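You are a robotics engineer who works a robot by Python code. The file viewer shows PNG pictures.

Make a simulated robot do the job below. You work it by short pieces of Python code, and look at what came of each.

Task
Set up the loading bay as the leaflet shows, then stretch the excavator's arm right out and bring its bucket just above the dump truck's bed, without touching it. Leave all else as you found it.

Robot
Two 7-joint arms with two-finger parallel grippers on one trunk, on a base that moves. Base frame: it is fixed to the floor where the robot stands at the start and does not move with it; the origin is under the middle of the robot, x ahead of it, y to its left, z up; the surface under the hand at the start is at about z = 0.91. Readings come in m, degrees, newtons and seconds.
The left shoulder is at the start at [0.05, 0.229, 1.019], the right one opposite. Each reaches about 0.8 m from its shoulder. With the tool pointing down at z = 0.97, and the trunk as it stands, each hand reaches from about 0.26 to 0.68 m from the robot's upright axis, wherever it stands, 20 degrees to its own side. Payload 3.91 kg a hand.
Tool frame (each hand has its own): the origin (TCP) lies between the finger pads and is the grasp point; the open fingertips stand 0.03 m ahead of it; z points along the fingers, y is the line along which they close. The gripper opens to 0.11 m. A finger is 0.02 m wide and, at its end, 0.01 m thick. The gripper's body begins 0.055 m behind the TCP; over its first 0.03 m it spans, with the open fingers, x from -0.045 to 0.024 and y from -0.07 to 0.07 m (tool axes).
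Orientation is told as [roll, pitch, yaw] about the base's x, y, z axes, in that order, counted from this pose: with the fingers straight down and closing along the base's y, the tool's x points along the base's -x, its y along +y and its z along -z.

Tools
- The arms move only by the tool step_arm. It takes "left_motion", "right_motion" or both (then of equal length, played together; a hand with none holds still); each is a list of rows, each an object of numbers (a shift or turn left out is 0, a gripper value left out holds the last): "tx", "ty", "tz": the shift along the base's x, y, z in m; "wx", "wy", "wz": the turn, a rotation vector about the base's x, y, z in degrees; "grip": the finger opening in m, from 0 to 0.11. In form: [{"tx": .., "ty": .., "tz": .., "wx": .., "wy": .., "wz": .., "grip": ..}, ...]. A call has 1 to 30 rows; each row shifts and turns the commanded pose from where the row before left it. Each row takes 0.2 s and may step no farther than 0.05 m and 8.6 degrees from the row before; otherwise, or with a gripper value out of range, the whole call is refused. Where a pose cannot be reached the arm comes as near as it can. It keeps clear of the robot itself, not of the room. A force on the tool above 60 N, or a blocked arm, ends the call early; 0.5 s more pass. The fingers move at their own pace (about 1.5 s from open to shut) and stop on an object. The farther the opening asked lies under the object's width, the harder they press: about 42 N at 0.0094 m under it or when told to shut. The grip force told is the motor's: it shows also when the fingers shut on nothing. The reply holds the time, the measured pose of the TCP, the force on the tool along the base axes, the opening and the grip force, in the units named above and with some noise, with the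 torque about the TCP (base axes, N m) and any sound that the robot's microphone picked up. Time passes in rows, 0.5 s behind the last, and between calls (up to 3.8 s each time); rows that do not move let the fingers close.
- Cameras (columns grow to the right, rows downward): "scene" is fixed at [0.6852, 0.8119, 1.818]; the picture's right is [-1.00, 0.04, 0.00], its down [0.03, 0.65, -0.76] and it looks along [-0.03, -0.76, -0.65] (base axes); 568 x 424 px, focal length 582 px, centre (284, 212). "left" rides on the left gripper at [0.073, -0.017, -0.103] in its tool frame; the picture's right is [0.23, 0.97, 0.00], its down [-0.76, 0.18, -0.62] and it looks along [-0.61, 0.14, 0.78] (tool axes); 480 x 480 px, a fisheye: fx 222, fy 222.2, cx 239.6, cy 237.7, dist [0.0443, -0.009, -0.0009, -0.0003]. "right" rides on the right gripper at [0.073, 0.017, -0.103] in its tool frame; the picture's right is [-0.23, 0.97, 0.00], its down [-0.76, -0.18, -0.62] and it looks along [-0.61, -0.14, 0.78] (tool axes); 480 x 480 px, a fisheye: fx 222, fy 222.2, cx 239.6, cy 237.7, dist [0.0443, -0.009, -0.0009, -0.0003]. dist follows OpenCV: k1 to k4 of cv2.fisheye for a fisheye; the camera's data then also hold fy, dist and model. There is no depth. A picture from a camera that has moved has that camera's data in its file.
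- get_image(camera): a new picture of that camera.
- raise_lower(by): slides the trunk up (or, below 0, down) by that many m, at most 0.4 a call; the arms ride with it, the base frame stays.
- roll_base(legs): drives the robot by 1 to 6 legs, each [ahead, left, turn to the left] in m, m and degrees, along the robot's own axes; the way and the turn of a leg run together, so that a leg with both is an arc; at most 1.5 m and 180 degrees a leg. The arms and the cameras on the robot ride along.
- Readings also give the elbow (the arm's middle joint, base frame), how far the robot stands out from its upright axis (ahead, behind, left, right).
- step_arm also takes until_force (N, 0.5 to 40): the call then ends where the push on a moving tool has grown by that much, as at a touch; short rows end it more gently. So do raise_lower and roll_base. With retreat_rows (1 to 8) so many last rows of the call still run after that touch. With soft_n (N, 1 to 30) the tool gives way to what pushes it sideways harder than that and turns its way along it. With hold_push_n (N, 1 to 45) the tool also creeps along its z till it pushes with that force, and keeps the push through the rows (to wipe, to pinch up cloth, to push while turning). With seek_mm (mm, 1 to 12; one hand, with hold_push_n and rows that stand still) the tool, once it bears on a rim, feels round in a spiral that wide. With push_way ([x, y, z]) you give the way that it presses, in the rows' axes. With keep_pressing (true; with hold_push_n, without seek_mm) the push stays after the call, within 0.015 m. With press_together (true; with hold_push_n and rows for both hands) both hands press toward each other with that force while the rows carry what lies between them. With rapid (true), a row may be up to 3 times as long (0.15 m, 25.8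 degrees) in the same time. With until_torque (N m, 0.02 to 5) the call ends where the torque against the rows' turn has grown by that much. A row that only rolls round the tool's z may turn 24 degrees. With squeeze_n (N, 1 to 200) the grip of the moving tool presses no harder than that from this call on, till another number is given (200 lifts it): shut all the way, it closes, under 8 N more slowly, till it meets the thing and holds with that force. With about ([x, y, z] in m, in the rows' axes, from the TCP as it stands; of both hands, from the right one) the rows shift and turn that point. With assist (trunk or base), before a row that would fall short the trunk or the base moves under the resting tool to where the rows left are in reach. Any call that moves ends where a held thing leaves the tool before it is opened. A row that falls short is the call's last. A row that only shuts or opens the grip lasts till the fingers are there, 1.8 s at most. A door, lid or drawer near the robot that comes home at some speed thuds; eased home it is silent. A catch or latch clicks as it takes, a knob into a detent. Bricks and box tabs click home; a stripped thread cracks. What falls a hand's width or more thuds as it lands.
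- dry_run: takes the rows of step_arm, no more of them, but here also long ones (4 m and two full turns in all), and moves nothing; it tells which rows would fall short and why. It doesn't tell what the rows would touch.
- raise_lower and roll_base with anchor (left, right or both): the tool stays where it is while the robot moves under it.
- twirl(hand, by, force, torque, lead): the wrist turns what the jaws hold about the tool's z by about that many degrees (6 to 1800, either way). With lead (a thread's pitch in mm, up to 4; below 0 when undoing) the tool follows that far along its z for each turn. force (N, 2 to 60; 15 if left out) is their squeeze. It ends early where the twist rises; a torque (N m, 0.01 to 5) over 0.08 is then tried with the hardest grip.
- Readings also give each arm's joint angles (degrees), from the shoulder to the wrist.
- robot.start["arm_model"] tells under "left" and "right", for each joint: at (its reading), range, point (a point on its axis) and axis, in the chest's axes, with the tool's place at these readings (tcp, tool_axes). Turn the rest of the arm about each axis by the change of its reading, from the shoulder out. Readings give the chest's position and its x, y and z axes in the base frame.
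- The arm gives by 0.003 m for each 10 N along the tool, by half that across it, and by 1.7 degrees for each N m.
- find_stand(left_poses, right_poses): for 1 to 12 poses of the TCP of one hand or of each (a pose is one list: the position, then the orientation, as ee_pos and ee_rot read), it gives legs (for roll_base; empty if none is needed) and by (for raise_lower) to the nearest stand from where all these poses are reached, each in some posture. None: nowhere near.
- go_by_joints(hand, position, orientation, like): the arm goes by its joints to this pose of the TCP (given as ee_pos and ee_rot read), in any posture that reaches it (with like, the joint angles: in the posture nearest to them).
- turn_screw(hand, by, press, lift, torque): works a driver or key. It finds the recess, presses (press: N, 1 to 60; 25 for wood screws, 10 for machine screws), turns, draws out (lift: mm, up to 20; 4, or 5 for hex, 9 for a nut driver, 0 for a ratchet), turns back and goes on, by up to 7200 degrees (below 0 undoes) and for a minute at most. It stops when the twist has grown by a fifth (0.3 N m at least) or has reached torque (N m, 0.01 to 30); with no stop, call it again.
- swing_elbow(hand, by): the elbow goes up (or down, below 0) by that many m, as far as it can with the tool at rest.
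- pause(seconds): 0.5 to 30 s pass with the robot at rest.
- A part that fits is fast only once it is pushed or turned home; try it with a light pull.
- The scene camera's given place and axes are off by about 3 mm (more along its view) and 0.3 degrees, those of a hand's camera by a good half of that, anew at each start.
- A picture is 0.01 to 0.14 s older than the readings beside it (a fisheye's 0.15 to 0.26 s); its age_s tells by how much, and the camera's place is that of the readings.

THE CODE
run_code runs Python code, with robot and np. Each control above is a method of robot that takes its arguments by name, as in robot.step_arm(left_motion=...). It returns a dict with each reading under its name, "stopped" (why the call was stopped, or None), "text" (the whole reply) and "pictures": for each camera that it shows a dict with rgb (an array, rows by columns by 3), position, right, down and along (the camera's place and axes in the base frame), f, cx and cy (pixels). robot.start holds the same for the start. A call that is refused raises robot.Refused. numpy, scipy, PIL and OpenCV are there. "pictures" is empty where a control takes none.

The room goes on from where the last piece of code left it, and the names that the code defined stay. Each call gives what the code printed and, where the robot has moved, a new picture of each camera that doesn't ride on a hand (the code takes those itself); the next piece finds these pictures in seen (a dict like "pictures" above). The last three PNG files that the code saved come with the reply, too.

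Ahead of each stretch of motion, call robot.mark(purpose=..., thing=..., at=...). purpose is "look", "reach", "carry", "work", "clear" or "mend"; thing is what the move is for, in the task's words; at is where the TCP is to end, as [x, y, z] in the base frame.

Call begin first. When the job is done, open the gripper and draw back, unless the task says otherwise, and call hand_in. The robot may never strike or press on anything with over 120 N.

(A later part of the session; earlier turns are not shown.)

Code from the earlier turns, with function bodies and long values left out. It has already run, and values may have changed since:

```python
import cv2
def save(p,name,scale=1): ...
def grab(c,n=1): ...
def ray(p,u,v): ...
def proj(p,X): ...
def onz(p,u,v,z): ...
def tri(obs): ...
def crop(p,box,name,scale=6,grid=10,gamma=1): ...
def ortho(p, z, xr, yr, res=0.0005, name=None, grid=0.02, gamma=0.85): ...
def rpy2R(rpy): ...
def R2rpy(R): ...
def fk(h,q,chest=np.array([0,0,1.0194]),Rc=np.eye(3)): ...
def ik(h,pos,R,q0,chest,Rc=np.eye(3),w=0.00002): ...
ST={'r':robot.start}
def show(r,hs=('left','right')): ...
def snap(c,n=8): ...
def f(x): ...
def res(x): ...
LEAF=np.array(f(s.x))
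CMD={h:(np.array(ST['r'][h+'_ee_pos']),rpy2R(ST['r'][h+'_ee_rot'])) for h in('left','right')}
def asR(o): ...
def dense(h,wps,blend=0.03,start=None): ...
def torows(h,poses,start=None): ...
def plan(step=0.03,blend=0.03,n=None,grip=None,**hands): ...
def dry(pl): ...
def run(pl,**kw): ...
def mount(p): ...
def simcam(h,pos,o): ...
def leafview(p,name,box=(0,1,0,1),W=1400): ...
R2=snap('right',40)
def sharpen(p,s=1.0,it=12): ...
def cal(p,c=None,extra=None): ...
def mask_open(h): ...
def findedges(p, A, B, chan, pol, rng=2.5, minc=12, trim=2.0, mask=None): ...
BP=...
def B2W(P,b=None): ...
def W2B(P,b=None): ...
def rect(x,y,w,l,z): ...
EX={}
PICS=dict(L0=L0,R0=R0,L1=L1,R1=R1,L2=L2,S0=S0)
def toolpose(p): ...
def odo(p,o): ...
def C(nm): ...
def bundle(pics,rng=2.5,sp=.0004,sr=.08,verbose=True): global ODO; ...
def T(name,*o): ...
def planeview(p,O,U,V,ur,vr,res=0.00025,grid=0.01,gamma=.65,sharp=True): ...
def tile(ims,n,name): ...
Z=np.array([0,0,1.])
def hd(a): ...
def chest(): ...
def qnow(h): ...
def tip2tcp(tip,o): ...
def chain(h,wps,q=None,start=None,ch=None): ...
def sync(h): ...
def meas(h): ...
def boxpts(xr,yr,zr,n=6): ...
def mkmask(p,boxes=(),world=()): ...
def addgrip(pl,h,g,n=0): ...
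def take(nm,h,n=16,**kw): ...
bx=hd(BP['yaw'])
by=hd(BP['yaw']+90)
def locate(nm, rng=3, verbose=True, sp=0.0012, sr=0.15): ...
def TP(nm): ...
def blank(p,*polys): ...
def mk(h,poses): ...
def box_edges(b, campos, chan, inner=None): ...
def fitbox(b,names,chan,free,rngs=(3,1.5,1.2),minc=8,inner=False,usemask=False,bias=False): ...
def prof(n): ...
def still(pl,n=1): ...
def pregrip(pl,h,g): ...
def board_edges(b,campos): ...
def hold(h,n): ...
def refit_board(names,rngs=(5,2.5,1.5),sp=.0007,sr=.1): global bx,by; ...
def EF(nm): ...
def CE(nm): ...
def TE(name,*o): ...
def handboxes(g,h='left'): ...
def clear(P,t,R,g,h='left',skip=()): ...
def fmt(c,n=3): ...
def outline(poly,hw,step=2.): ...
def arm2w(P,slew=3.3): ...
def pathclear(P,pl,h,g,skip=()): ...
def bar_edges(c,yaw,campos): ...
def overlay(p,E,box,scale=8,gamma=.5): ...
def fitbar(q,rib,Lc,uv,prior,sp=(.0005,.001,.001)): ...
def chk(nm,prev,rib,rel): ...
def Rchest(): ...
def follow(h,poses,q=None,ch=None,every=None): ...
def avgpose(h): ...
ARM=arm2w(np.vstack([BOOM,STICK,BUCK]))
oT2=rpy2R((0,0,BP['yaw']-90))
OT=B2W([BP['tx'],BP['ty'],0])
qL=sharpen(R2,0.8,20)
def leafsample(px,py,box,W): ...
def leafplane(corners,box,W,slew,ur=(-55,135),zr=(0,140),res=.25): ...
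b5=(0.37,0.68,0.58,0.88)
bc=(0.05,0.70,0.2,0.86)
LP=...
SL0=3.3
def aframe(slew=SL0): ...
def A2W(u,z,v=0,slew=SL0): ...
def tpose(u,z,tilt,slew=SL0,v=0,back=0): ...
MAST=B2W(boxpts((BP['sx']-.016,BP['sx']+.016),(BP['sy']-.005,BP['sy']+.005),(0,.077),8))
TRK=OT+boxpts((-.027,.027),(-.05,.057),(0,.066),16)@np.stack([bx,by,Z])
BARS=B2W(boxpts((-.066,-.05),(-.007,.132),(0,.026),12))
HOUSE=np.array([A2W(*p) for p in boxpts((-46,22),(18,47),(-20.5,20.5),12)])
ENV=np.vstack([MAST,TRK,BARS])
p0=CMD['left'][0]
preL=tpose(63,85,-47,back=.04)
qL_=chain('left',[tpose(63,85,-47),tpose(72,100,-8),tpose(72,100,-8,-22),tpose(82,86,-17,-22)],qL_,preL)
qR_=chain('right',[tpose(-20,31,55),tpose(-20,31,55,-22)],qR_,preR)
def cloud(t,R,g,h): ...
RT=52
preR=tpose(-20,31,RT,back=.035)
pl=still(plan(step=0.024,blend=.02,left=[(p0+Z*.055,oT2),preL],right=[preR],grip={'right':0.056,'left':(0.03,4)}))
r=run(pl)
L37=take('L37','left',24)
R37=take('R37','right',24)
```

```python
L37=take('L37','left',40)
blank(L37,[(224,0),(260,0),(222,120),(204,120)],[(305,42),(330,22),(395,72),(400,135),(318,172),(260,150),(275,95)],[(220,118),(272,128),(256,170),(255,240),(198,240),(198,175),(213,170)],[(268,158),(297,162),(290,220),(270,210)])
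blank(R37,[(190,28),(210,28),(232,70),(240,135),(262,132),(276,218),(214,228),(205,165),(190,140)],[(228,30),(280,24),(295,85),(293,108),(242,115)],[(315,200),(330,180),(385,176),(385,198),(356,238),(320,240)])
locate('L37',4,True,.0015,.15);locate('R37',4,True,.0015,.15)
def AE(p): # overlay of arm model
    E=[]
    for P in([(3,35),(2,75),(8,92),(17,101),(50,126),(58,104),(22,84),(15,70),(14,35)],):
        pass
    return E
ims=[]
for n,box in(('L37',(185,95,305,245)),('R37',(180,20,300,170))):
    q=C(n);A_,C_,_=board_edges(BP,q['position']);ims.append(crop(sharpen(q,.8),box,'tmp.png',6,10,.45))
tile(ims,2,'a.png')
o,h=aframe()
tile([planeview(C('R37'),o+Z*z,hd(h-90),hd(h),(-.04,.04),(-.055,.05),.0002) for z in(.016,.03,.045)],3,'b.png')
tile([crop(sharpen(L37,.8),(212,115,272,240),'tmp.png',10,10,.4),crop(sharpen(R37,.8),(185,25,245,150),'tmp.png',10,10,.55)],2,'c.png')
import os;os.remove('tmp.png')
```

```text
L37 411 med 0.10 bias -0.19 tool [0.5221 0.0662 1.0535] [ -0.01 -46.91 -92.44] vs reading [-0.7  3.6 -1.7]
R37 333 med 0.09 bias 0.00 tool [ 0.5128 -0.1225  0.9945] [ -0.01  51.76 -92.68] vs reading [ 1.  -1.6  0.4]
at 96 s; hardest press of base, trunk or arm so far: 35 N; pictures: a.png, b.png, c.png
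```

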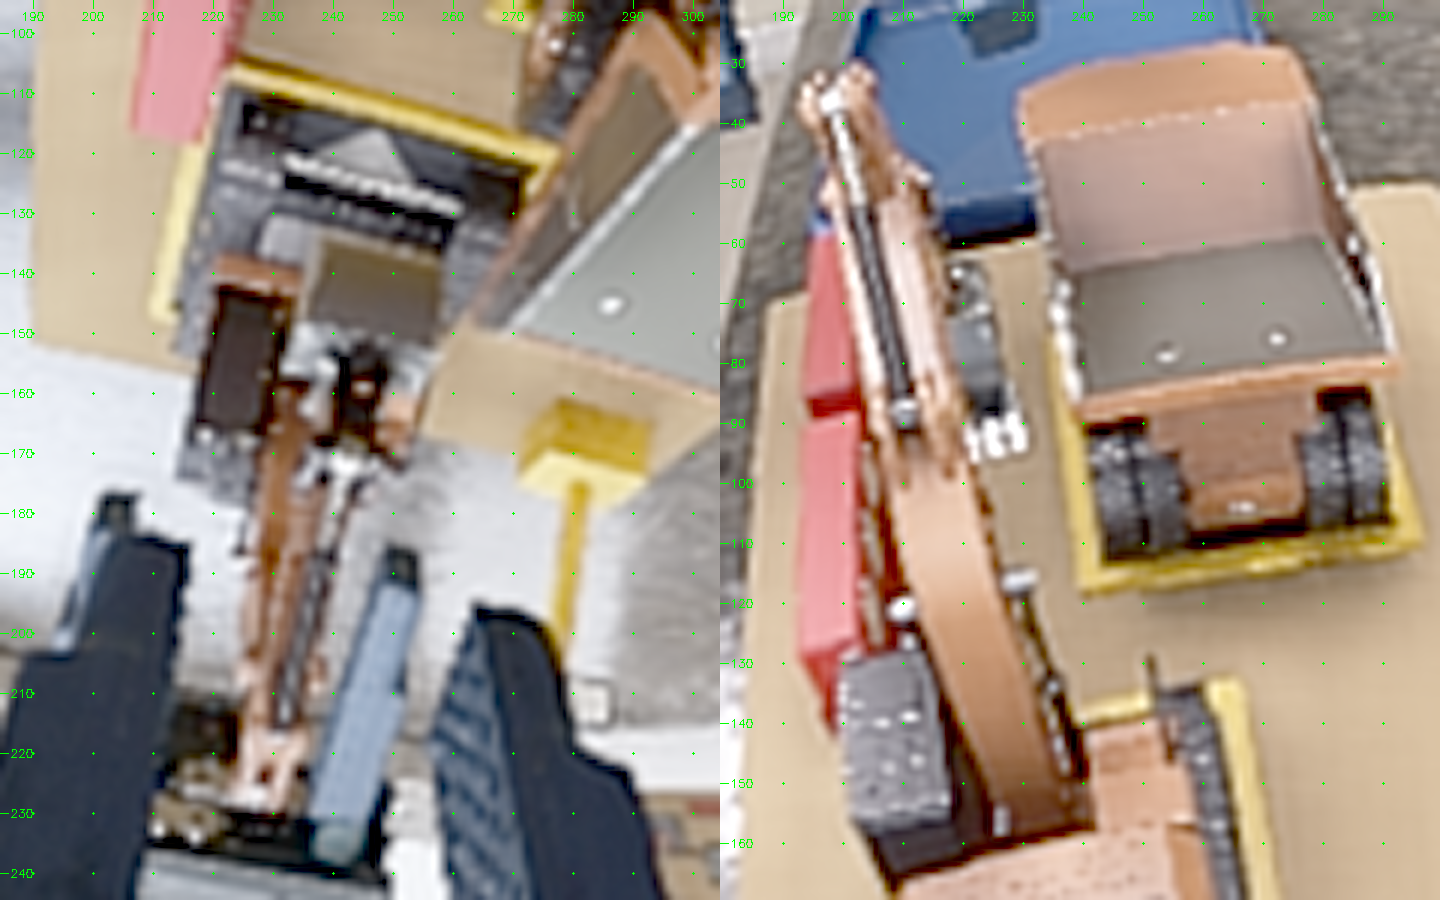

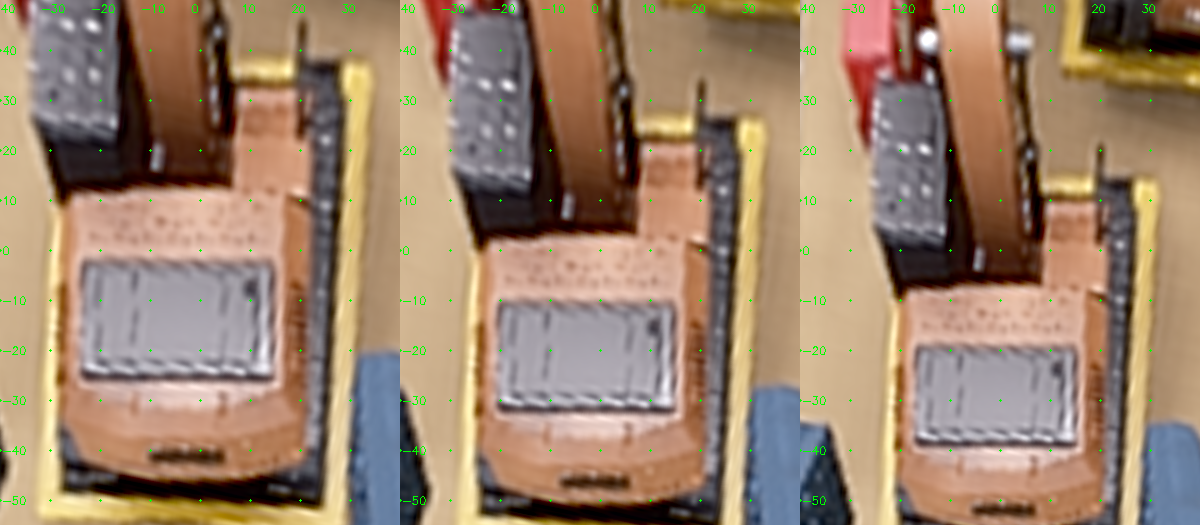

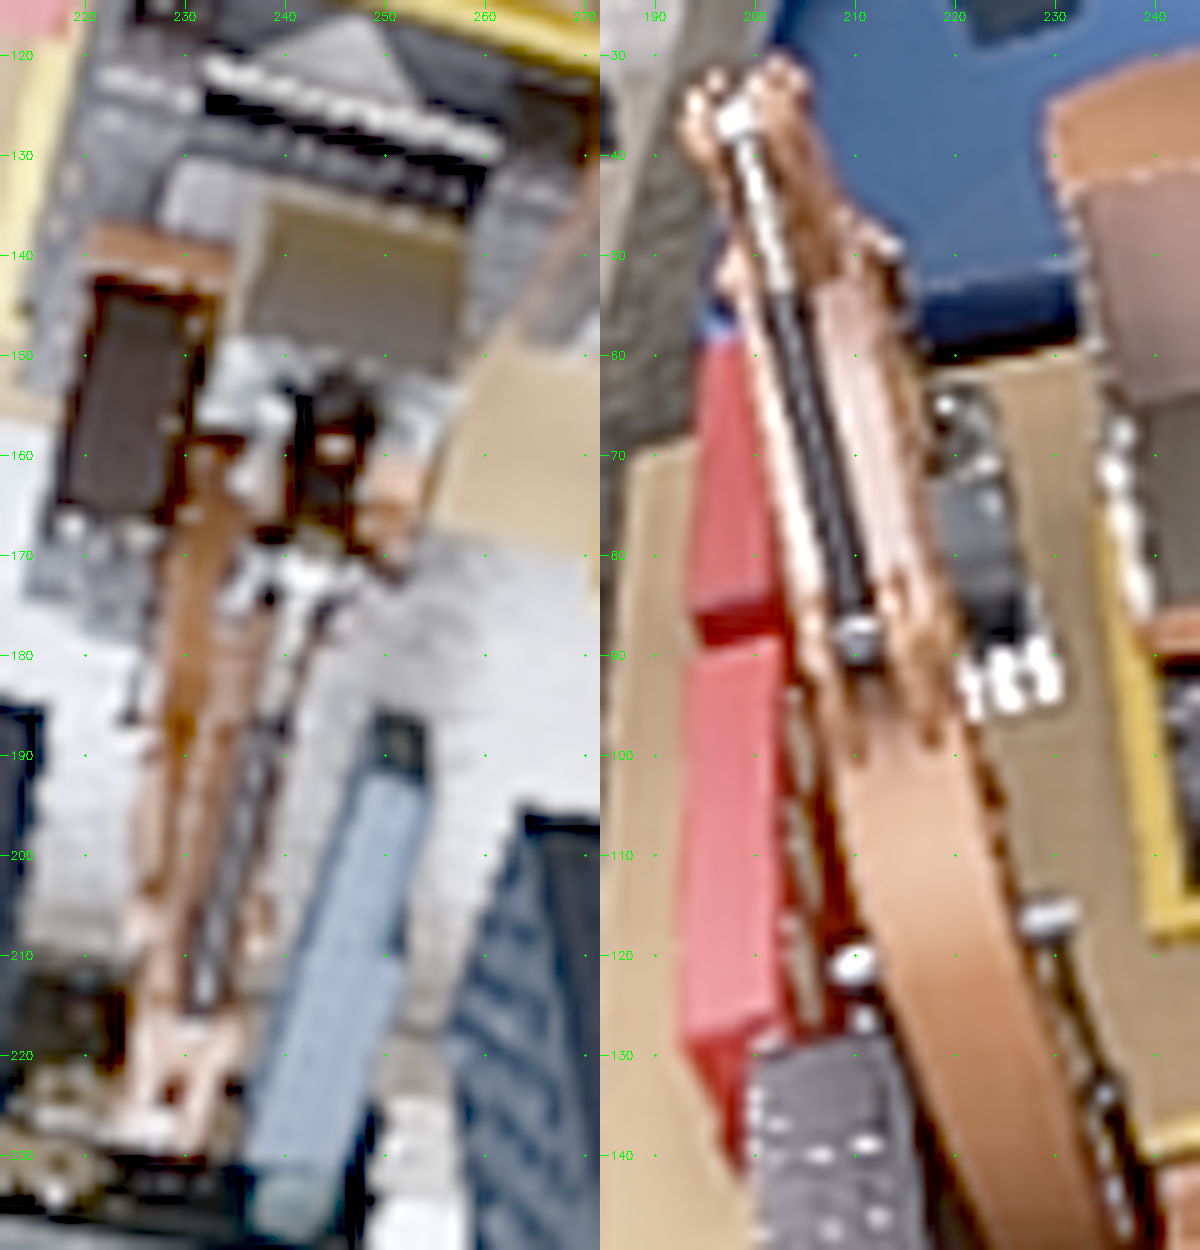

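```python
def CA(nm,slew=SL0):
    q=dict(C(nm));o,h=EF(nm);o=o+hd(h+90)*(-.0007);h=h+slew;R=np.stack([hd(h),Z,hd(h+90)],1)
    q['position']=R.T@(q['position']-o)
    for k in('right','down','along'):q[k]=R.T@q[k]
    return q
KA={}
def TA(name,*o,slew=SL0):
    X,e=tri([(CA(n,slew),u,v) for n,u,v in o]);print(name,'u,z,v',(X*1000).round(1),'err',[float(np.abs(x).max()) for x in e]);KA[name]=X*1000
TA('hingeL',('R37',197,51.5),('L37',224.5,206),('L8',288.5,35),('L5',281,48),('L2',306,202.5))
TA('hingeR',('R37',213.5,48.5),('L37',238.3,207.5))
TA('eye',('R37',198,35.5),('L8',338.5,38.5),('L5',308,52),('L37',227,226.5))
TA('toothR',('R37',229.7,94.5),('L18',122,223),('L2',303.5,184))
TA('toothM',('R37',222.3,96.5),('L8',269.5,75),('L5',269.3,74.3))
TA('link',('L37',242.5,172),('L12',33.5,309),('L5',291,9))
TA('bTLF',('L37',235.5,148),('L2',327.7,170),('L5',267.5,17.7),('L8',267,3))
TA('bTRF',('L37',257,152),('L12',38,290.5),('L18',94.7,230),('R37',222.5,62.5))
TA('bTRB',('L12',51.5,293.5),('L18',108.5,233),('R37',224.5,71))
TA('cylbase',('R37',210.5,89),('L5',269,157.5),('L8',271,197))
TA('pinL',('R37',210,120.8),('L5',243,168.5),('L8',237,200))
TA('pinR',('R37',229.5,116.3),('L5',271.7,175))
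TA('bcyl',('L37',231.5,216),('L5',309.5,20))
def TB(name,*o):
    X,e=tri([(C(n),u,v) for n,u,v in o]);print(name,'bay xyz',((W2B(X)-[BP['tx'],BP['ty'],0])*1000).round(1),'err',[float(np.abs(x).max()) for x in e]);return X
TB('dotL',('L37',286.3,145),('R37',253.8,78.7))
TB('dotR',('L37',305.7,152),('R37',272.3,76))
TB('rearL',('L37',263,148),('R37',237.5,87))
TB('canRL',('L37',300,114),('R37',230.5,43.3))
tile([planeview(CA(n),[0,0,v],[1,0,0],[0,1,0],(.04,.11),(.035,.13),.00016,.005,.5) for n,v in(('L12',-.009),('L18',-.009),('L12',-.003))],3,'a.png')
```

```text
hingeL u,z,v [ 57.5 107.7   5.2] err [0.8, 0.6, 1.3, 0.4, 0.7]
hingeR u,z,v [ 58.3 106.4  -6.7] err [0.5, 0.5]
eye u,z,v [ 51.3 123.5  -0.3] err [0.7, 0.8, 1.2, 0.3]
toothR u,z,v [67.8 49.7 -7.8] err [1.0, 2.9, 1.8]
toothM u,z,v [67.1 48.5 -0.6] err [0.2, 0.2, 0.5]
link u,z,v [91.8 86.5 -0.6] err [1.7, 1.4, 3.4]
bTLF u,z,v [92.8 70.1  8.6] err [1.7, 0.8, 1.3, 0.6]
bTRF u,z,v [92.4 70.5 -8.6] err [1.1, 1.1, 0.7, 0.4]
bTRB u,z,v [76.2 71.  -9.2] err [0.4, 0.2, 0.2]
cylbase u,z,v [17.1 99.5  0. ] err [0.1, 0.4, 0.4]
pinL u,z,v [ 9.3 77.9  7.2] err [0.2, 1.0, 1.2]
pinR u,z,v [ 8.4 78.4 -7.2] err [0.2, 0.4]
bcyl u,z,v [ 67.2 116.3  -0.9] err [0.2, 0.6]
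dotL bay xyz [ -9.9 -36.6  51.1] err [0.1, 0.0]
dotR bay xyz [  8.5 -36.9  51.5] err [0.3, 0.3]
rearL bay xyz [-26.5 -48.4  53.6] err [0.1, 0.1]
canRL bay xyz [-25.9  22.1  64.5] err [0.8, 0.4]
at 96 s; hardest press of base, trunk or arm so far: 35 N; pictures: a.png
```

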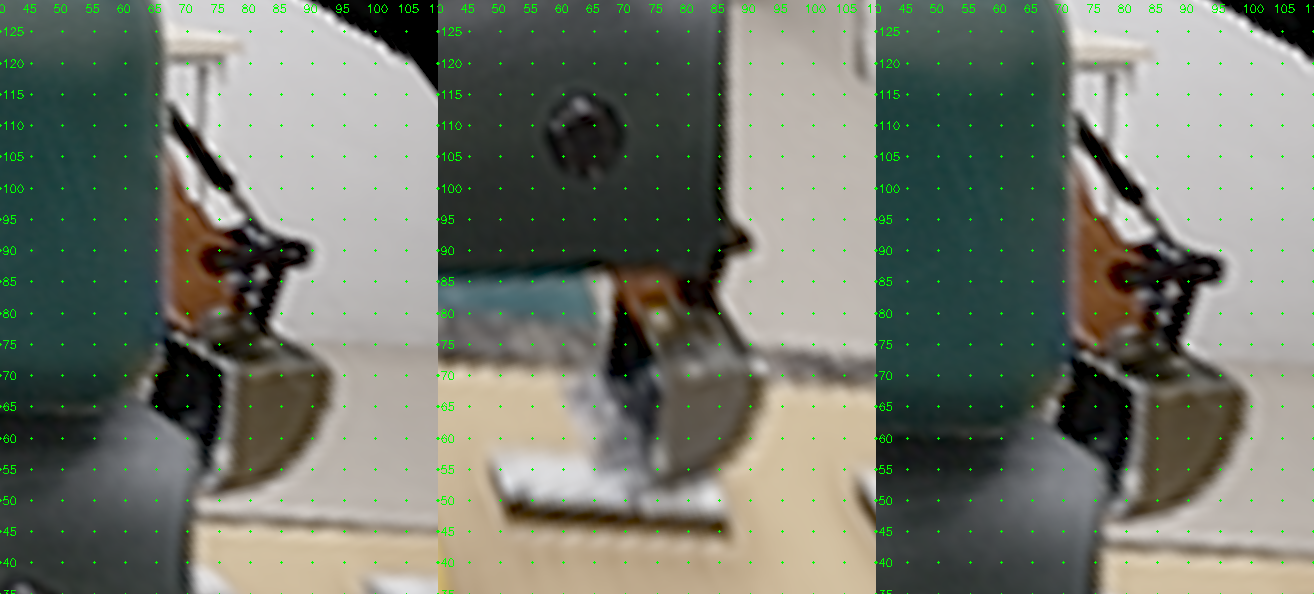

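```python
CMD['left']=(np.array([0.522,0.0649,1.0545]),rpy2R((0,-47,-92.42)))
CMD['right']=(np.array([0.5128,-0.1214,0.994]),rpy2R((0,52,-92.64)))
gL=tpose(63.5,86.5,-47,v=-.5);gR=tpose(-20,31,RT)
robot.mark(purpose='reach',thing="excavator's body and arm",at=list(gR[0]))
pl=addgrip(plan(step=0.012,left=[gL],right=[gR]),'right',0.0,1)
r=run(pl,squeeze_n=20)
def takeLR(k,pl='L37',pr='R37',n=24,loc=True):
    a=take('L%d'%k,'left',n);b=take('R%d'%k,'right',n);return a,b
L38,R38=takeLR(38);save(L38,'l.png',2);save(R38,'r.png',2)
tile([crop(sharpen(L38,.8),(205,120,285,270),'a.png',7,10,.4),crop(sharpen(R38,.8),(170,0,290,150),'a.png',7,10,.55)],2,'a.png')
```

```text
t 98.8 stopped: None chest [0.1396, 0.0547, 1.1594]
  left [0.5202, 0.0318, 1.028] [-0.1, -46.8, -92.4] F [-0.4, -0.5, 1.1] M [0.0, 0.02, 0.0] gap 0.0303 0.1 q [74.3, 57.5, -72.7, 129.5, 93.2, -51.9, -9.7]
  right [0.5154, -0.0927, 0.9712] [0.0, 52.2, -92.6] F [-0.3, -0.7, -0.1] M [0.01, -0.01, 0.02] gap 0.0431 20.4 q [94.3, 47.0, -108.9, 108.9, -42.2, 41.4, -69.1]
  >> left joints allow a turn about the tool's z of: [160.0, -180.0]
  >> right joints allow a turn about the tool's z of: [280.0, -120.0]
  >> hardest press of base, trunk or arm so far: 35 N
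  >> stops so far: 2
  err mm [ 0.2 -1.9 -0.4] deg [-0.13  0.04  0.27]
  err mm [-0.4  0.2  0.2] deg [ 0.18  0.01 -0.02]
at 99 s; hardest press of base, trunk or arm so far: 35 N; pictures: scene, l.png, r.png, a.png
```

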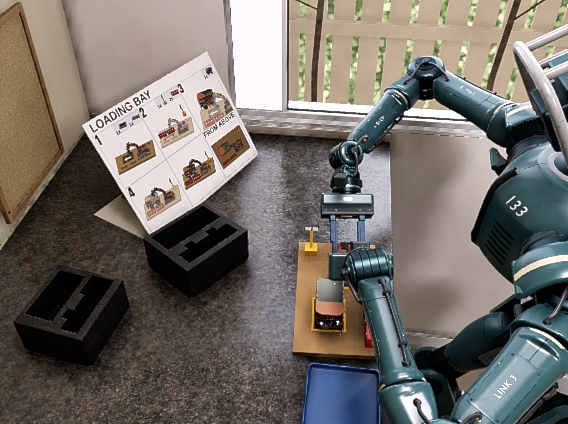

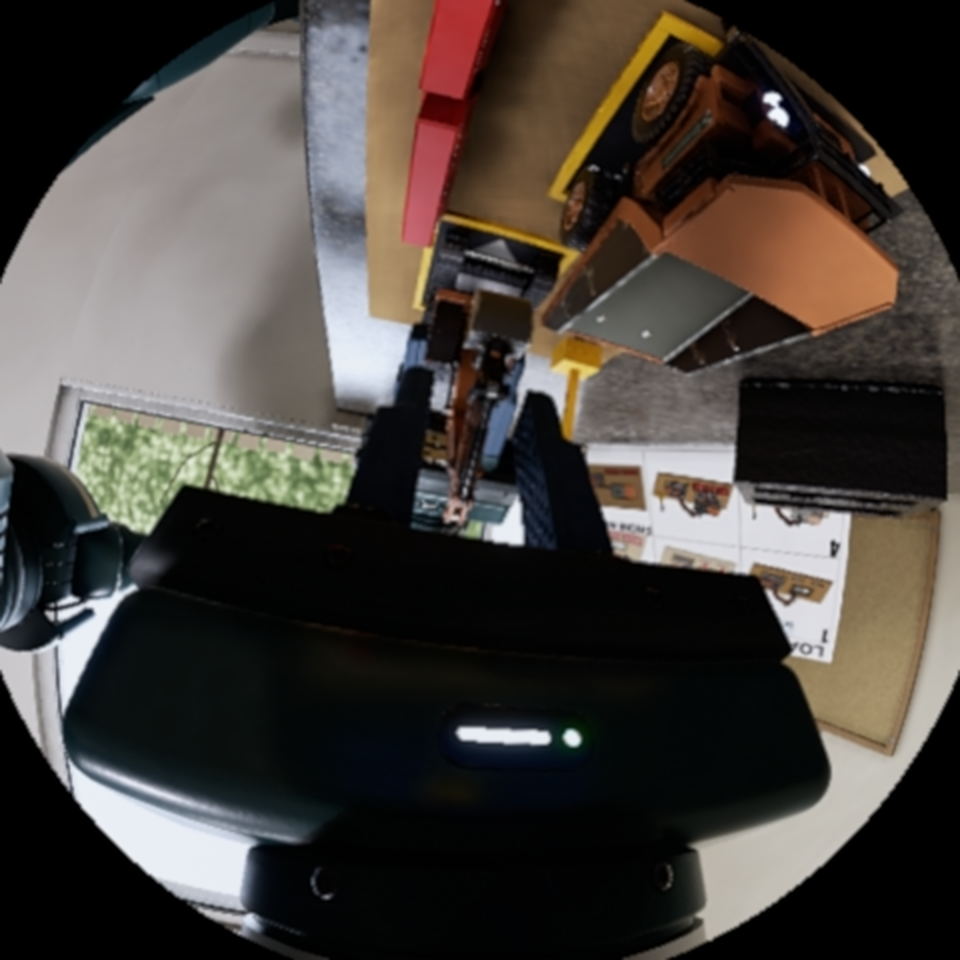

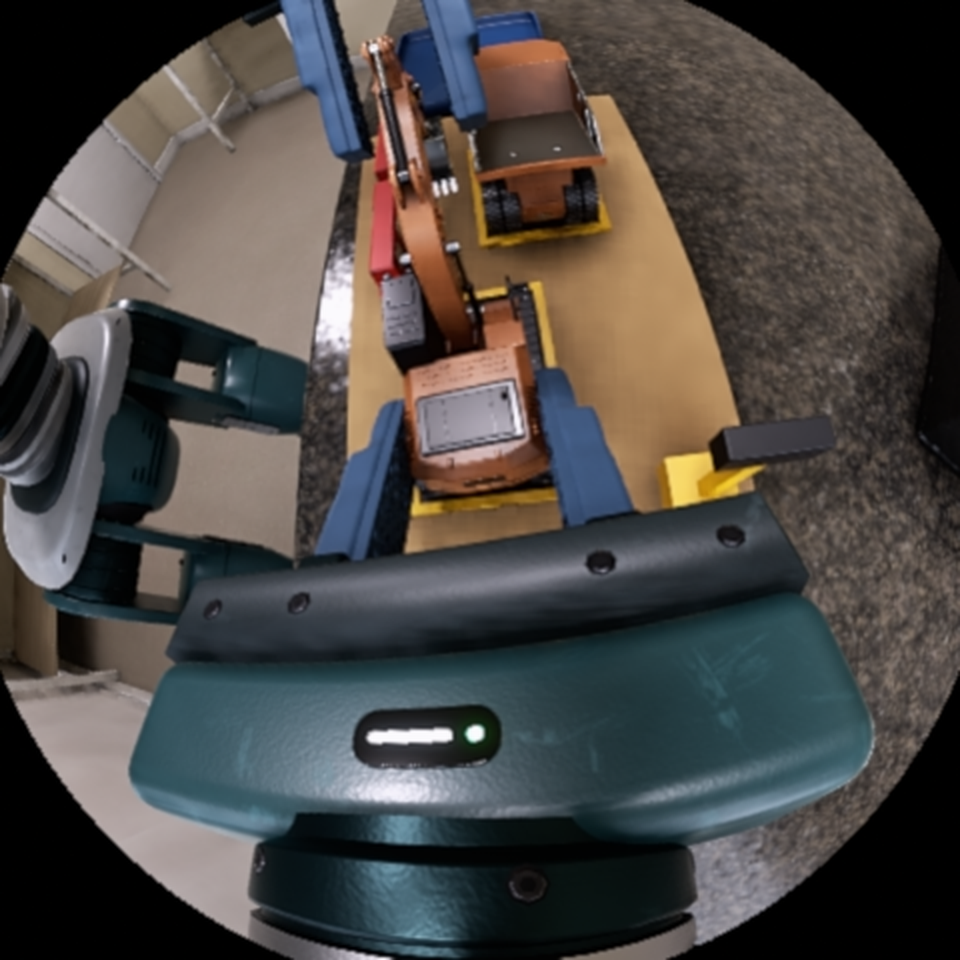

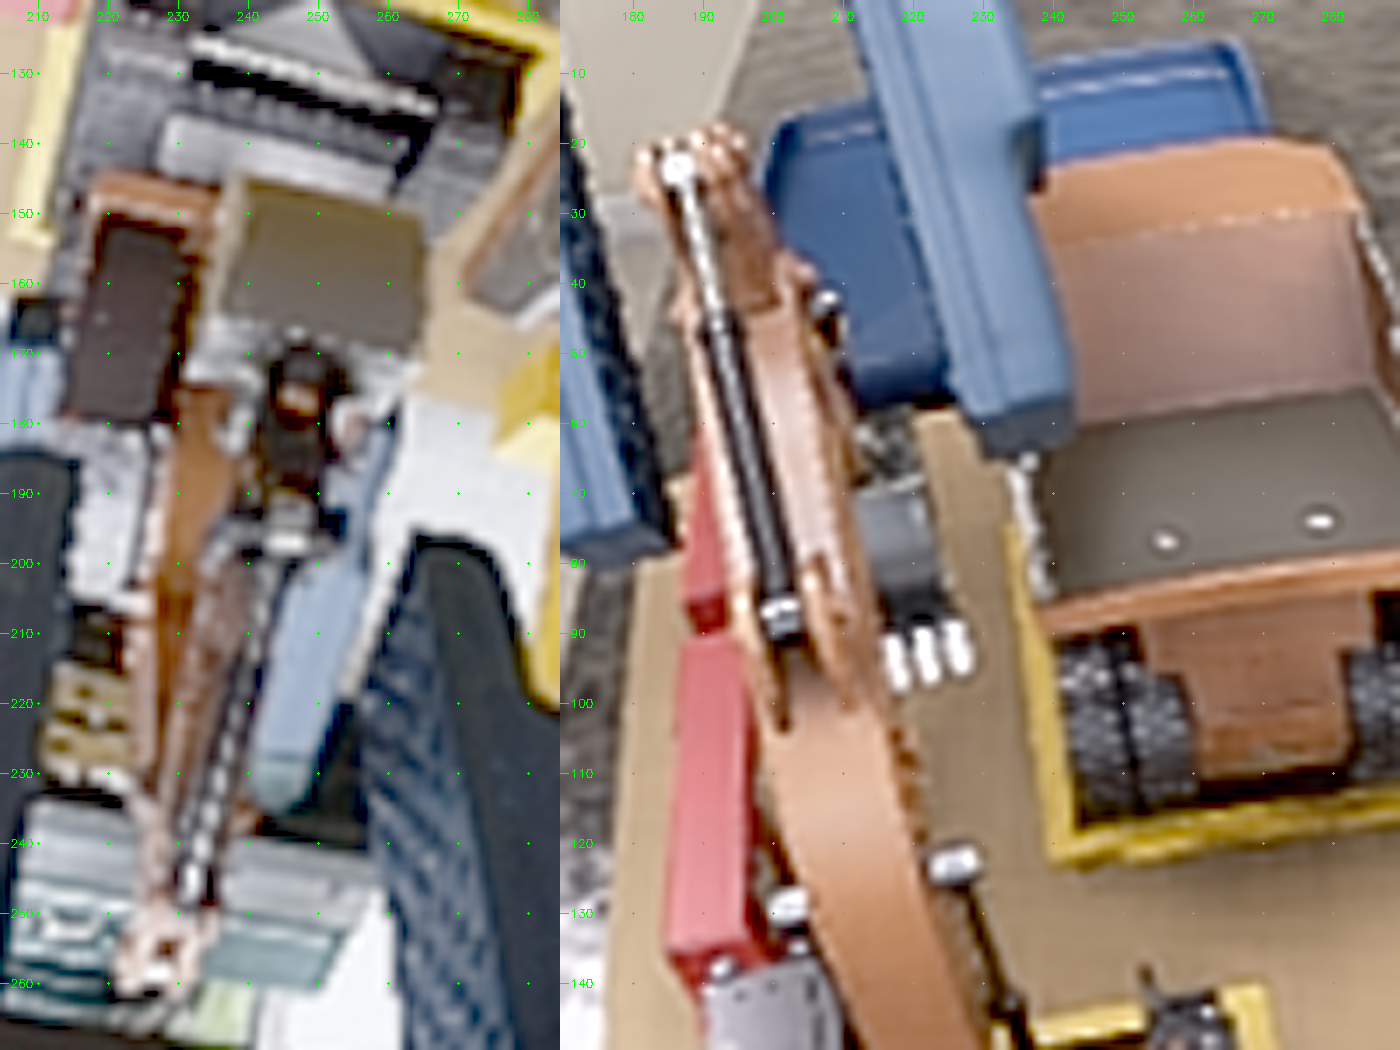

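```python
_be2=board_edges
RG=(1,-1,0)
def board_edges(b,campos):
    A,Cc,meta=_be2(b,campos);cb=W2B(campos,b)
    keep=[i for i,m_ in enumerate(meta) if m_[2] in(0,2,4)];A=A[keep];Cc=Cc[keep];meta=[meta[i] for i in keep];E=[]
    for k in('r1','r2'):
        P=np.array(rect(b['rx'],b[k],.012,.064,.026))
        for i in range(4):
            a,c=P[i],P[(i+1)%4];d=c-a;f=(cb-a)@np.array([d[1],-d[0],0])>0
            E.append((a,c,((1,0,0),1,5) if f else (RG,1,5)))
    return np.vstack([A,B2W([e[0] for e in E],b)]),np.vstack([Cc,B2W([e[1] for e in E],b)]),meta+[e[2] for e in E]
def automask(p,slew=SL0):
    o='right' if p['cam']=='left' else 'left';t,R=avgpose(o);g=ST['r'][o+'_finger_gap']
    W=[OT+boxpts((-.027,.027),(-.05,.058),(.015,.067),5)@np.stack([bx,by,Z]),OT+boxpts((-.026,.026),(-.04,.04),(.003,.03),5)@np.stack([bx,by,Z]),
       np.array([A2W(*x,slew=slew) for x in boxpts((-46,22),(18,60),(-22,22),5)]),np.array([A2W(*x,slew=0) for x in boxpts((-42,42),(4,17),(-26,26),5)]),
       np.array([A2W(*x,slew=slew) for x in boxpts((0,65),(40,130),(-9,9),5)]),np.array([A2W(*x,slew=slew) for x in boxpts((65,118),(48,125),(-11,11),5)]),MAST,B2W(boxpts((BP['sx']-.014,BP['sx']+.014),(BP['sy']-.014,BP['sy']+.014),(0,.017),3))]
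    W+=[boxpts(*b,4)@R.T+t for k,b in handboxes(g,o).items() if k[:3] in('tip','fin')]
    mkmask(p,world=W)
def pts_overlay(q,P,box,scale=7,gamma=.5,E=()):
    a=overlay(q,E,box,scale,gamma)
    for X in P:
        uv=(proj(q,X)-box[:2]+.5)*scale;cv2.drawMarker(a,tuple(int(round(x)) for x in uv),(255,0,255),cv2.MARKER_CROSS,11,1)
    os.remove('tmp.png');return a
FEAT=dict(hL=(58,107,6),hR=(58,107,-6.5),eye=(51.3,123.5,-.3),tM=(67.1,48.6,-.4),tR=(67.1,48.6,-8),tL=(67.1,48.6,7.5),link=(92,87,-.4),fl=(92.7,70.3,8.6),fr=(92.7,70.3,-9),rb=(76.2,71,-9.2),bc=(67.2,116.3,-.6))
BF=dict(cb=(17.1,99.5,0),pl=(9,78,7.2),pr=(9,78,-7.2))
def inA(P,slew=SL0):
    o,h=aframe(slew);return (np.asarray(P)-o)@np.stack([hd(h),Z,hd(h+90)],1)*1000
for n in('L38','R38'): automask(PICS[n]);locate(n,4,True,.0015,.12);t,R=TP(n);print(' tip',inA(t+.03*R[:,2]))
P=[A2W(*v) for v in list(FEAT.values())+list(BF.values())]
tile([pts_overlay(C(n),P,b,5,.45,list(zip(*board_edges(BP,C(n)['position'])[:2]))) for n,b in(('L38',(175,30,305,270)),('R38',(165,10,315,250)))],2,'a.png')
```

```text
L38 578 med 0.16 bias 0.00 tool [0.5201 0.0333 1.0267] [ -0.17 -47.17 -92.18] vs reading [-0.7  0.5 -1.8]
 tip [62.0526 84.3446 -0.0435]
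R38 422 med 0.10 bias 0.00 tool [ 0.5141 -0.0954  0.9715] [  0.08  52.17 -92.59] vs reading [ 0.1 -1.3 -0.2]
 tip [-21.0864  31.132    0.1912]
at 99 s; hardest press of base, trunk or arm so far: 35 N; pictures: a.png
```

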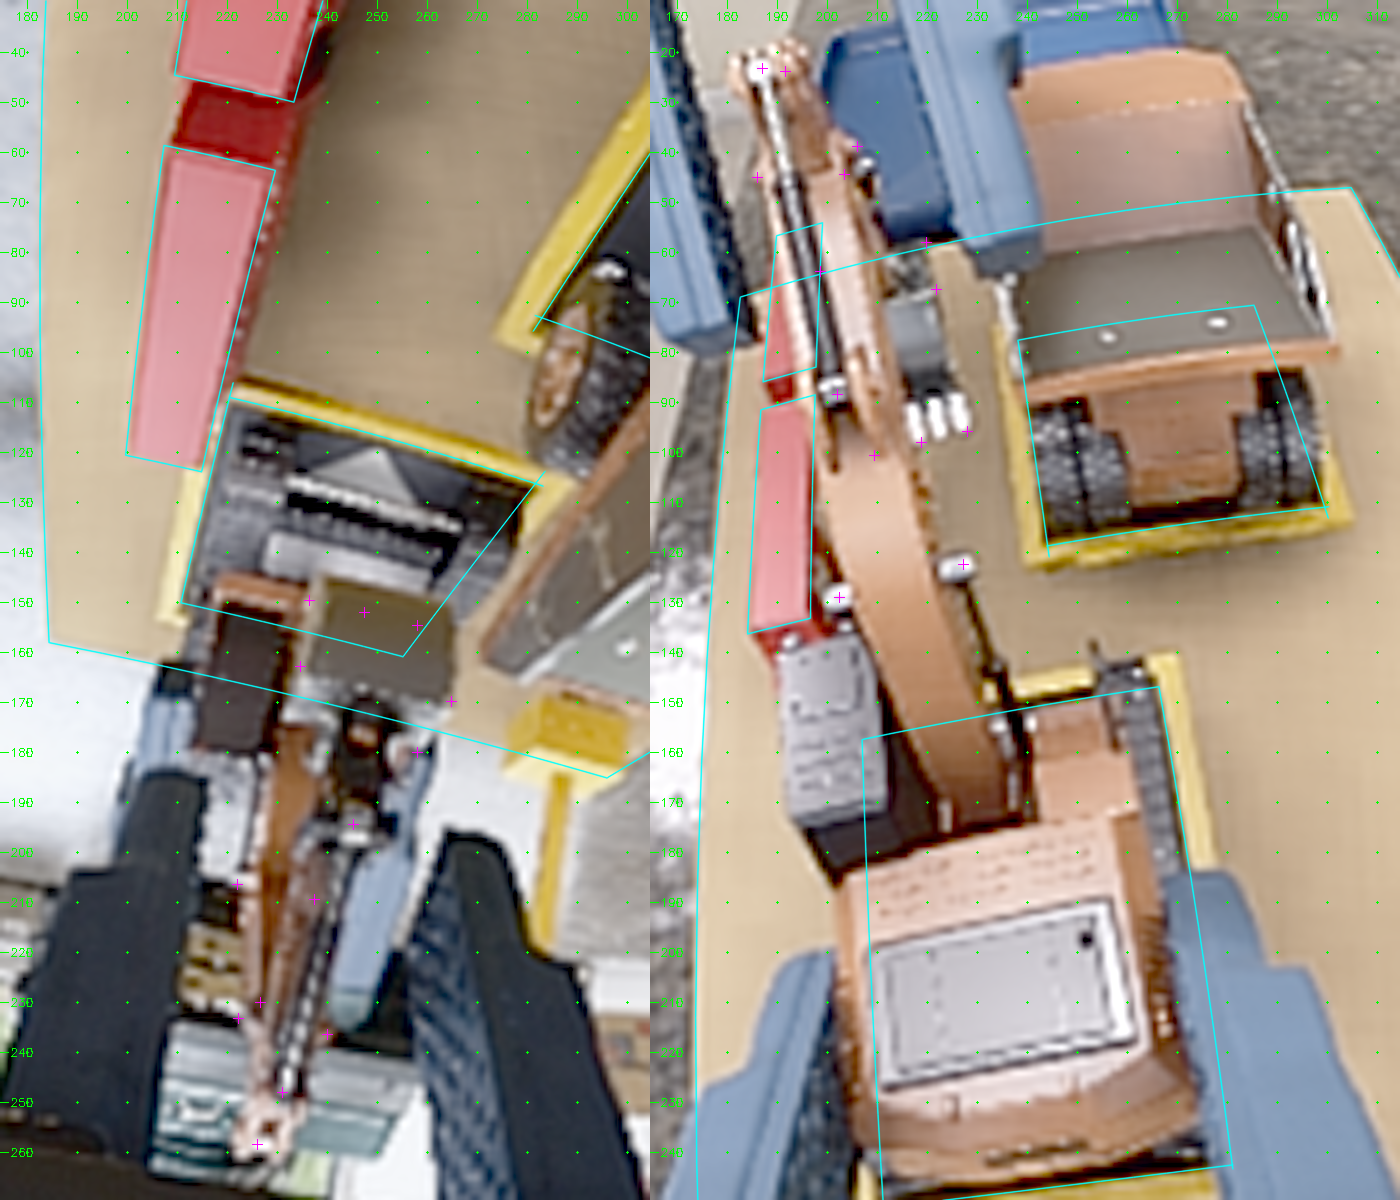

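```python
FOOT=np.array([8,31.]);HIN=np.array([58,107.])
def r2(a): a=np.radians(a);return np.array([[np.cos(a),-np.sin(a)],[np.sin(a),np.cos(a)]])
def stickpt(X,b,s): return FOOT+r2(b)@(HIN-FOOT+r2(s)@(np.array(X[:2],float)-HIN))
def boompt(X,b): return FOOT+r2(b)@(np.array(X[:2],float)-FOOT)
TIP0=np.array([62.0,84.6]);TILT0=-47.1
def Lpose(b,s,slew=SL0): u,z=stickpt(TIP0,b,s);return tpose(u,z,TILT0+b+s,slew,v=-.3)
CMD['left']=tpose(*TIP0,TILT0,v=0.)
robot.mark(purpose='work',thing="excavator's arm",at=list(Lpose(4,36)[0]))
pl=mk('left',[Lpose(0,0)]);pl['left'][0][0]['grip']=0.0
r=run(addgrip(pl,'left',0.0),squeeze_n=12);print(r['right_force'],r['right_moment'])
L39,R39=takeLR(39)
assert 0.004<r['left_finger_gap']<0.016
pl=still(mk('left',[Lpose(3*f,27*f) for f in prof(10)]),2)
r=run(pl,until_force=6);print(r['right_force'],r['right_moment'],r.get('left_mean force'),r.get('right_mean force'))
L40,R40=takeLR(40)
def state(k,b,s,slew=SL0,prev=None,boxes=((175,30,325,270),(165,0,315,240)),sc=5):
    for n in('L%d'%k,'R%d'%k):
        automask(PICS[n],slew)
        if prev and n not in EX: EX[n]=EX[n[0]+str(prev)].copy()
        locate(n,4,True,.0015,.12);t,R=TP(n);print(' tip',inA(t+.03*R[:,2],slew).round(1))
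    print(' want left tip',stickpt(TIP0,b,s).round(1),TILT0+b+s)
    P=[A2W(*stickpt(v,b,s),v[2],slew) for v in FEAT.values()]+[A2W(*boompt(v,b),v[2],slew) for v in BF.values()]
    tile([pts_overlay(C(n),P,bb,sc,.5) for n,bb in zip(('L%d'%k,'R%d'%k),boxes)],2,'a.png')
state(40,3,27,prev=38)
tile([crop(sharpen(p,.8),(205,120,285,270),'b.png',7,10,.4) for p in(L39,L40)],2,'b.png')
```

```text
t 101.0 stopped: None chest [0.1396, 0.0547, 1.1594]
  left [0.5205, 0.0319, 1.0281] [0.0, -46.9, -93.0] F [0.9, 0.6, -1.3] M [0.0, 0.02, 0.0] gap 0.0082 25.4 q [74.2, 57.5, -72.6, 129.2, 93.7, -52.0, -10.6]
  >> left joints allow a turn about the tool's z of: [160.0, -180.0]
  >> hardest press of base, trunk or arm so far: 35 N
  >> stops so far: 2
  err mm [-0.3 -0.8  2. ] deg [ 0.11 -0.06 -0.28]
[0.9, 0.5, -0.9] [0.05, -0.03, 0.02]
t 103.6 stopped: None chest [0.1396, 0.0547, 1.1594]
  left [0.5212, 0.0244, 1.0454] [-0.2, -17.1, -92.5] F [0.1, 0.6, -0.6] M [0.0, 0.01, 0.01] gap 0.0082 25.4 q [90.9, 38.7, -77.8, 119.8, 96.3, -83.6, 3.5]
  >> left joints allow a turn about the tool's z of: [170.0, -170.0]
  >> hardest press of base, trunk or arm so far: 35 N
  >> stops so far: 2
  err mm [ 0.9 -1.7  1.9] deg [-0.23  0.2   0.05]
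[-0.3, 0.0, -0.3] [-0.04, -0.01, 0.01] [0.41, -0.04, 0.1] [0.16, -0.45, 0.06]
L40 724 med 0.20 bias 0.00 tool [0.5205 0.0259 1.0446] [ -0.22 -17.42 -92.41] vs reading [-0.5  1.   0. ]
 tip [67.8 94.  -0.7]
R40 432 med 0.11 bias 0.00 tool [ 0.5141 -0.0955  0.9712] [  0.27  52.14 -92.48] vs reading [-0.1 -1.2 -0.4]
 tip [-21.2  30.9   0.2]
 want left tip [68.6 92.1] -17.1
at 104 s; hardest press of base, trunk or arm so far: 35 N; pictures: scene, a.png, b.png
```

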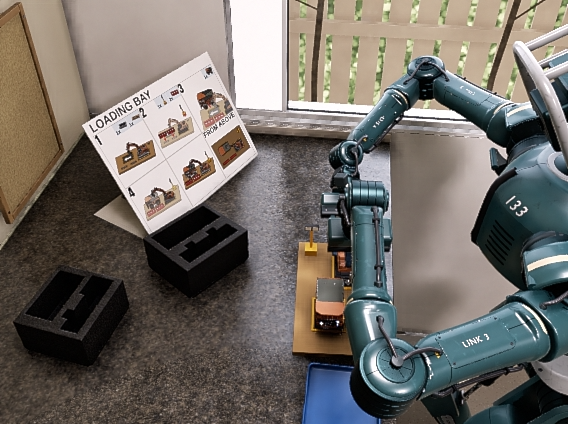

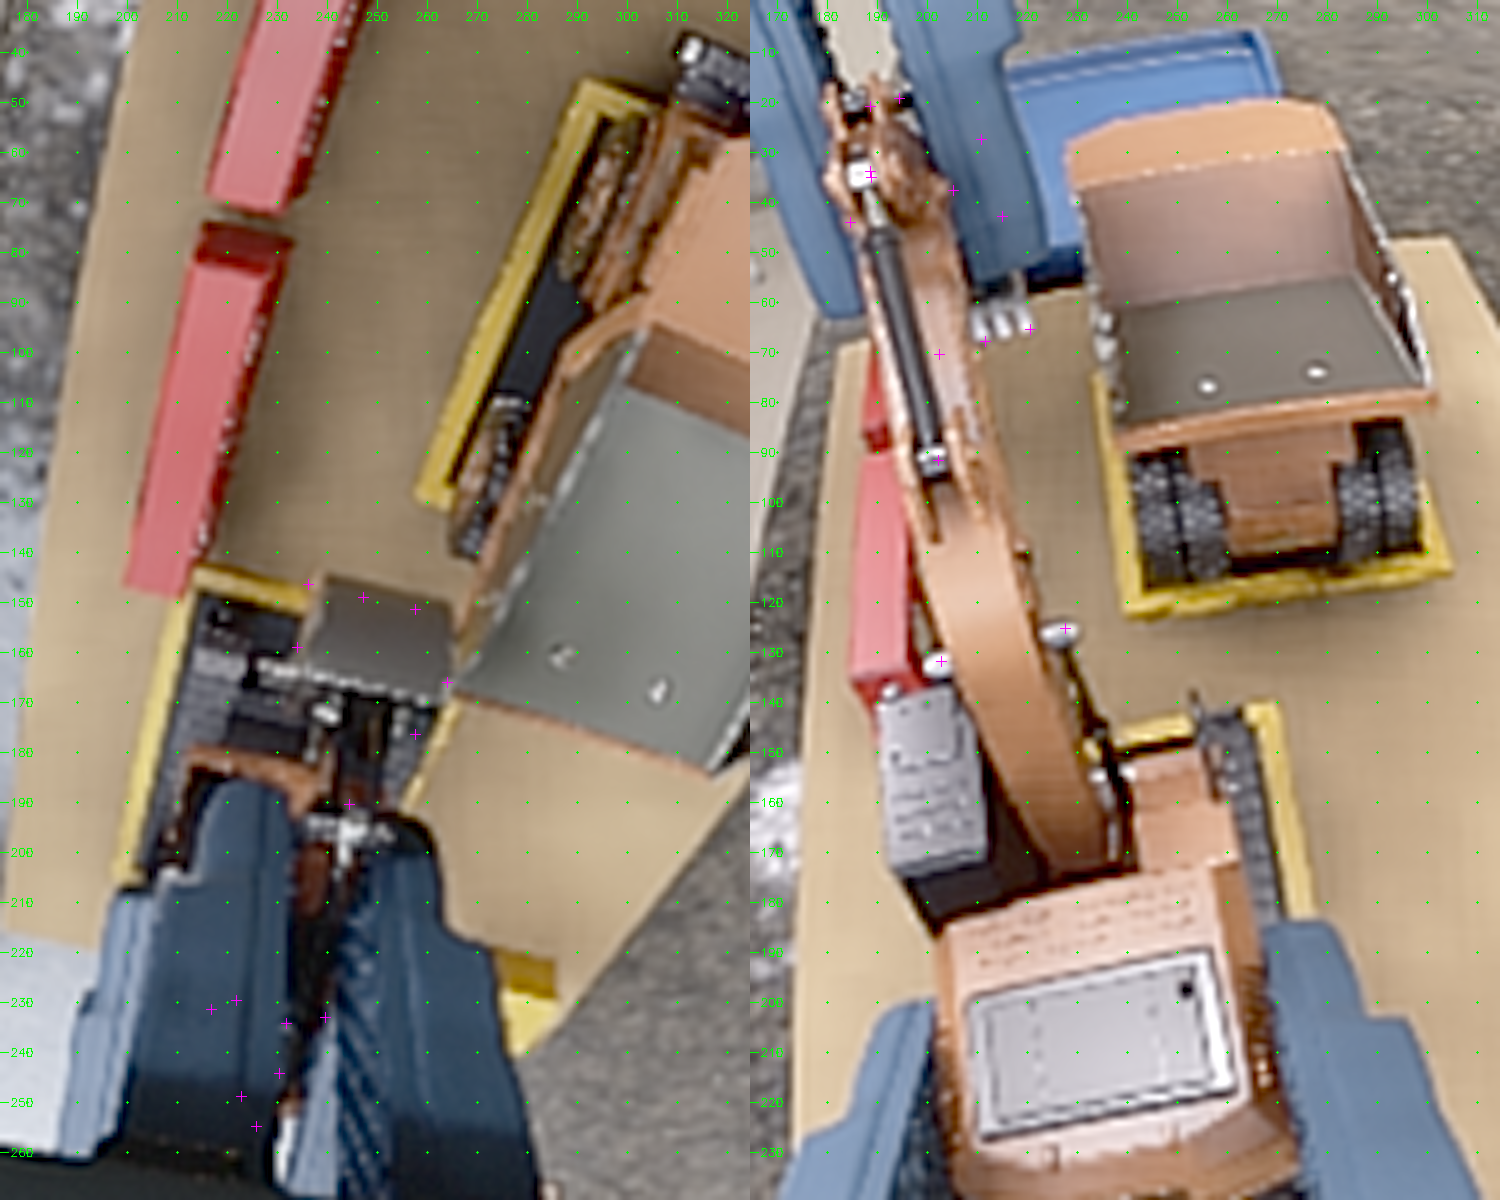

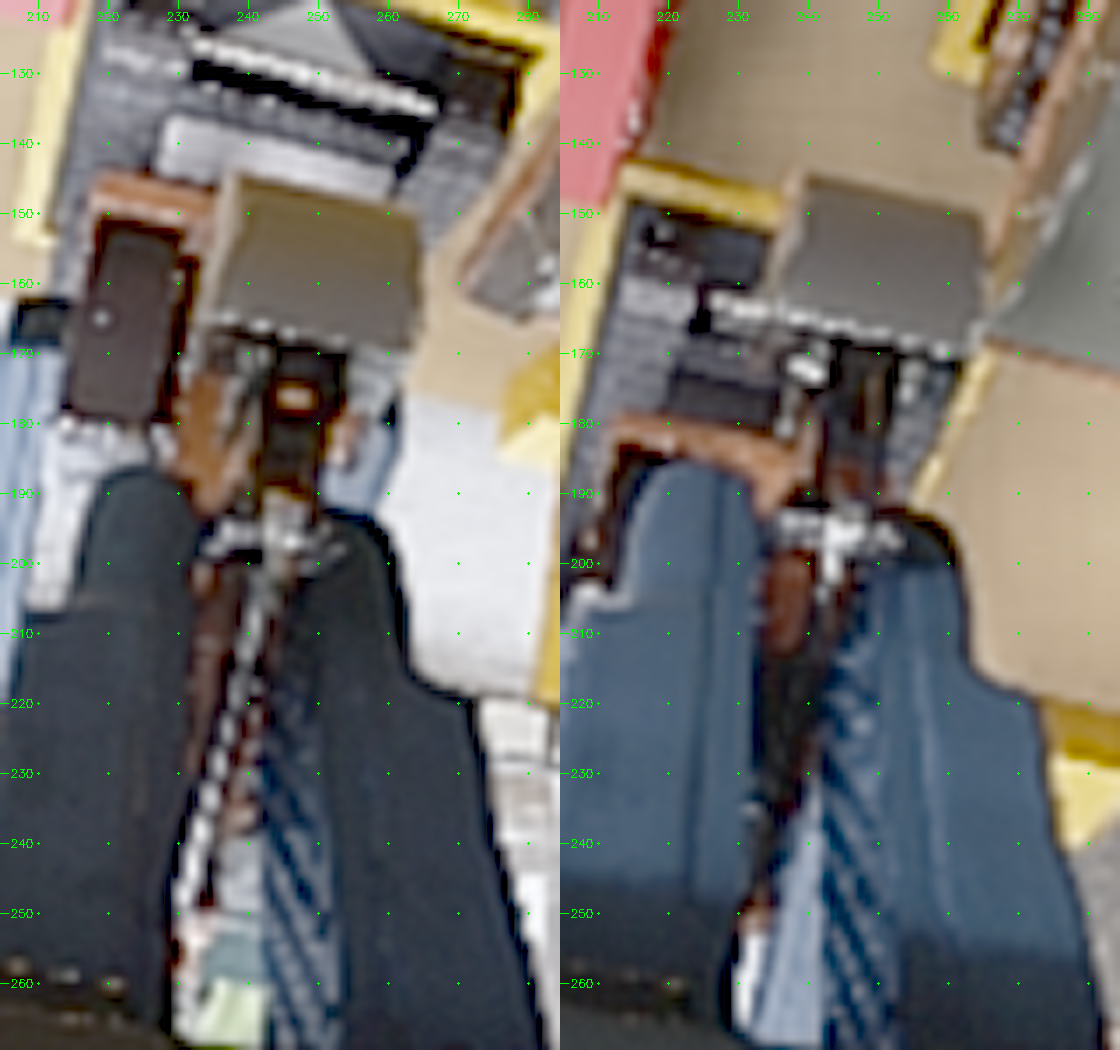

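```python
sig=np.arange(28.5,52.6,1.5)
pl=mk('left',[Lpose(min(3+(s-27)/9,4),s) for s in sig])
r=run(pl,until_force=2.5);print(r['right_force'],r['right_moment'])
L41,R41=takeLR(41)
tot=r['left_ee_rot'][1]-TILT0;print('total',tot)
state(41,4,tot-4,prev=40)
tile([crop(sharpen(p,.8),(205,120,285,270),'b.png',5,10,.4) for p in(L40,L41)]+[crop(sharpen(p,.8),(165,0,245,150),'b.png',5,10,.5) for p in(R40,R41)],4,'b.png')
```

```text
t 105.9 stopped: stopped in row 9 (left hand): the force on the tool changed by as much as was asked; the commanded pose now lies on the row's line, as far along as the tool got chest [0.1396, 0.0546, 1.1594]
  left [0.5206, 0.0206, 1.0502] [-0.3, -4.6, -92.4] F [0.9, -0.8, -1.9] M [0.0, 0.03, 0.02] gap 0.0082 25.6 q [95.7, 30.1, -81.0, 113.3, 99.1, -94.2, 6.2]
  >> left joints allow a turn about the tool's z of: [180.0, -170.0]
  >> hardest press of base, trunk or arm so far: 35 N
  >> stops so far: 2
  >> stopped in row 9 (left hand): the force on the tool changed by as much as was asked; the commanded pose now lies on the row's line, as far along as the tool got
[0.1, 0.3, -0.2] [0.01, -0.04, 0.0]
total 42.5
L41 926 med 0.20 bias 0.00 tool [0.5211 0.0203 1.051 ] [ -0.47  -4.65 -92.35] vs reading [0.7 0.9 1.5]
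 tip [68.7 99.2 -1.3]
R41 421 med 0.10 bias 0.00 tool [ 0.5144 -0.0948  0.9712] [  0.22  52.22 -92.51] vs reading [ 0.1 -1.2 -0.6]
 tip [-20.5  30.9  -0.1]
 want left tip [70.7 96.5] -4.600000000000001
at 106 s; hardest press of base, trunk or arm so far: 35 N; pictures: scene, a.png, b.png
```

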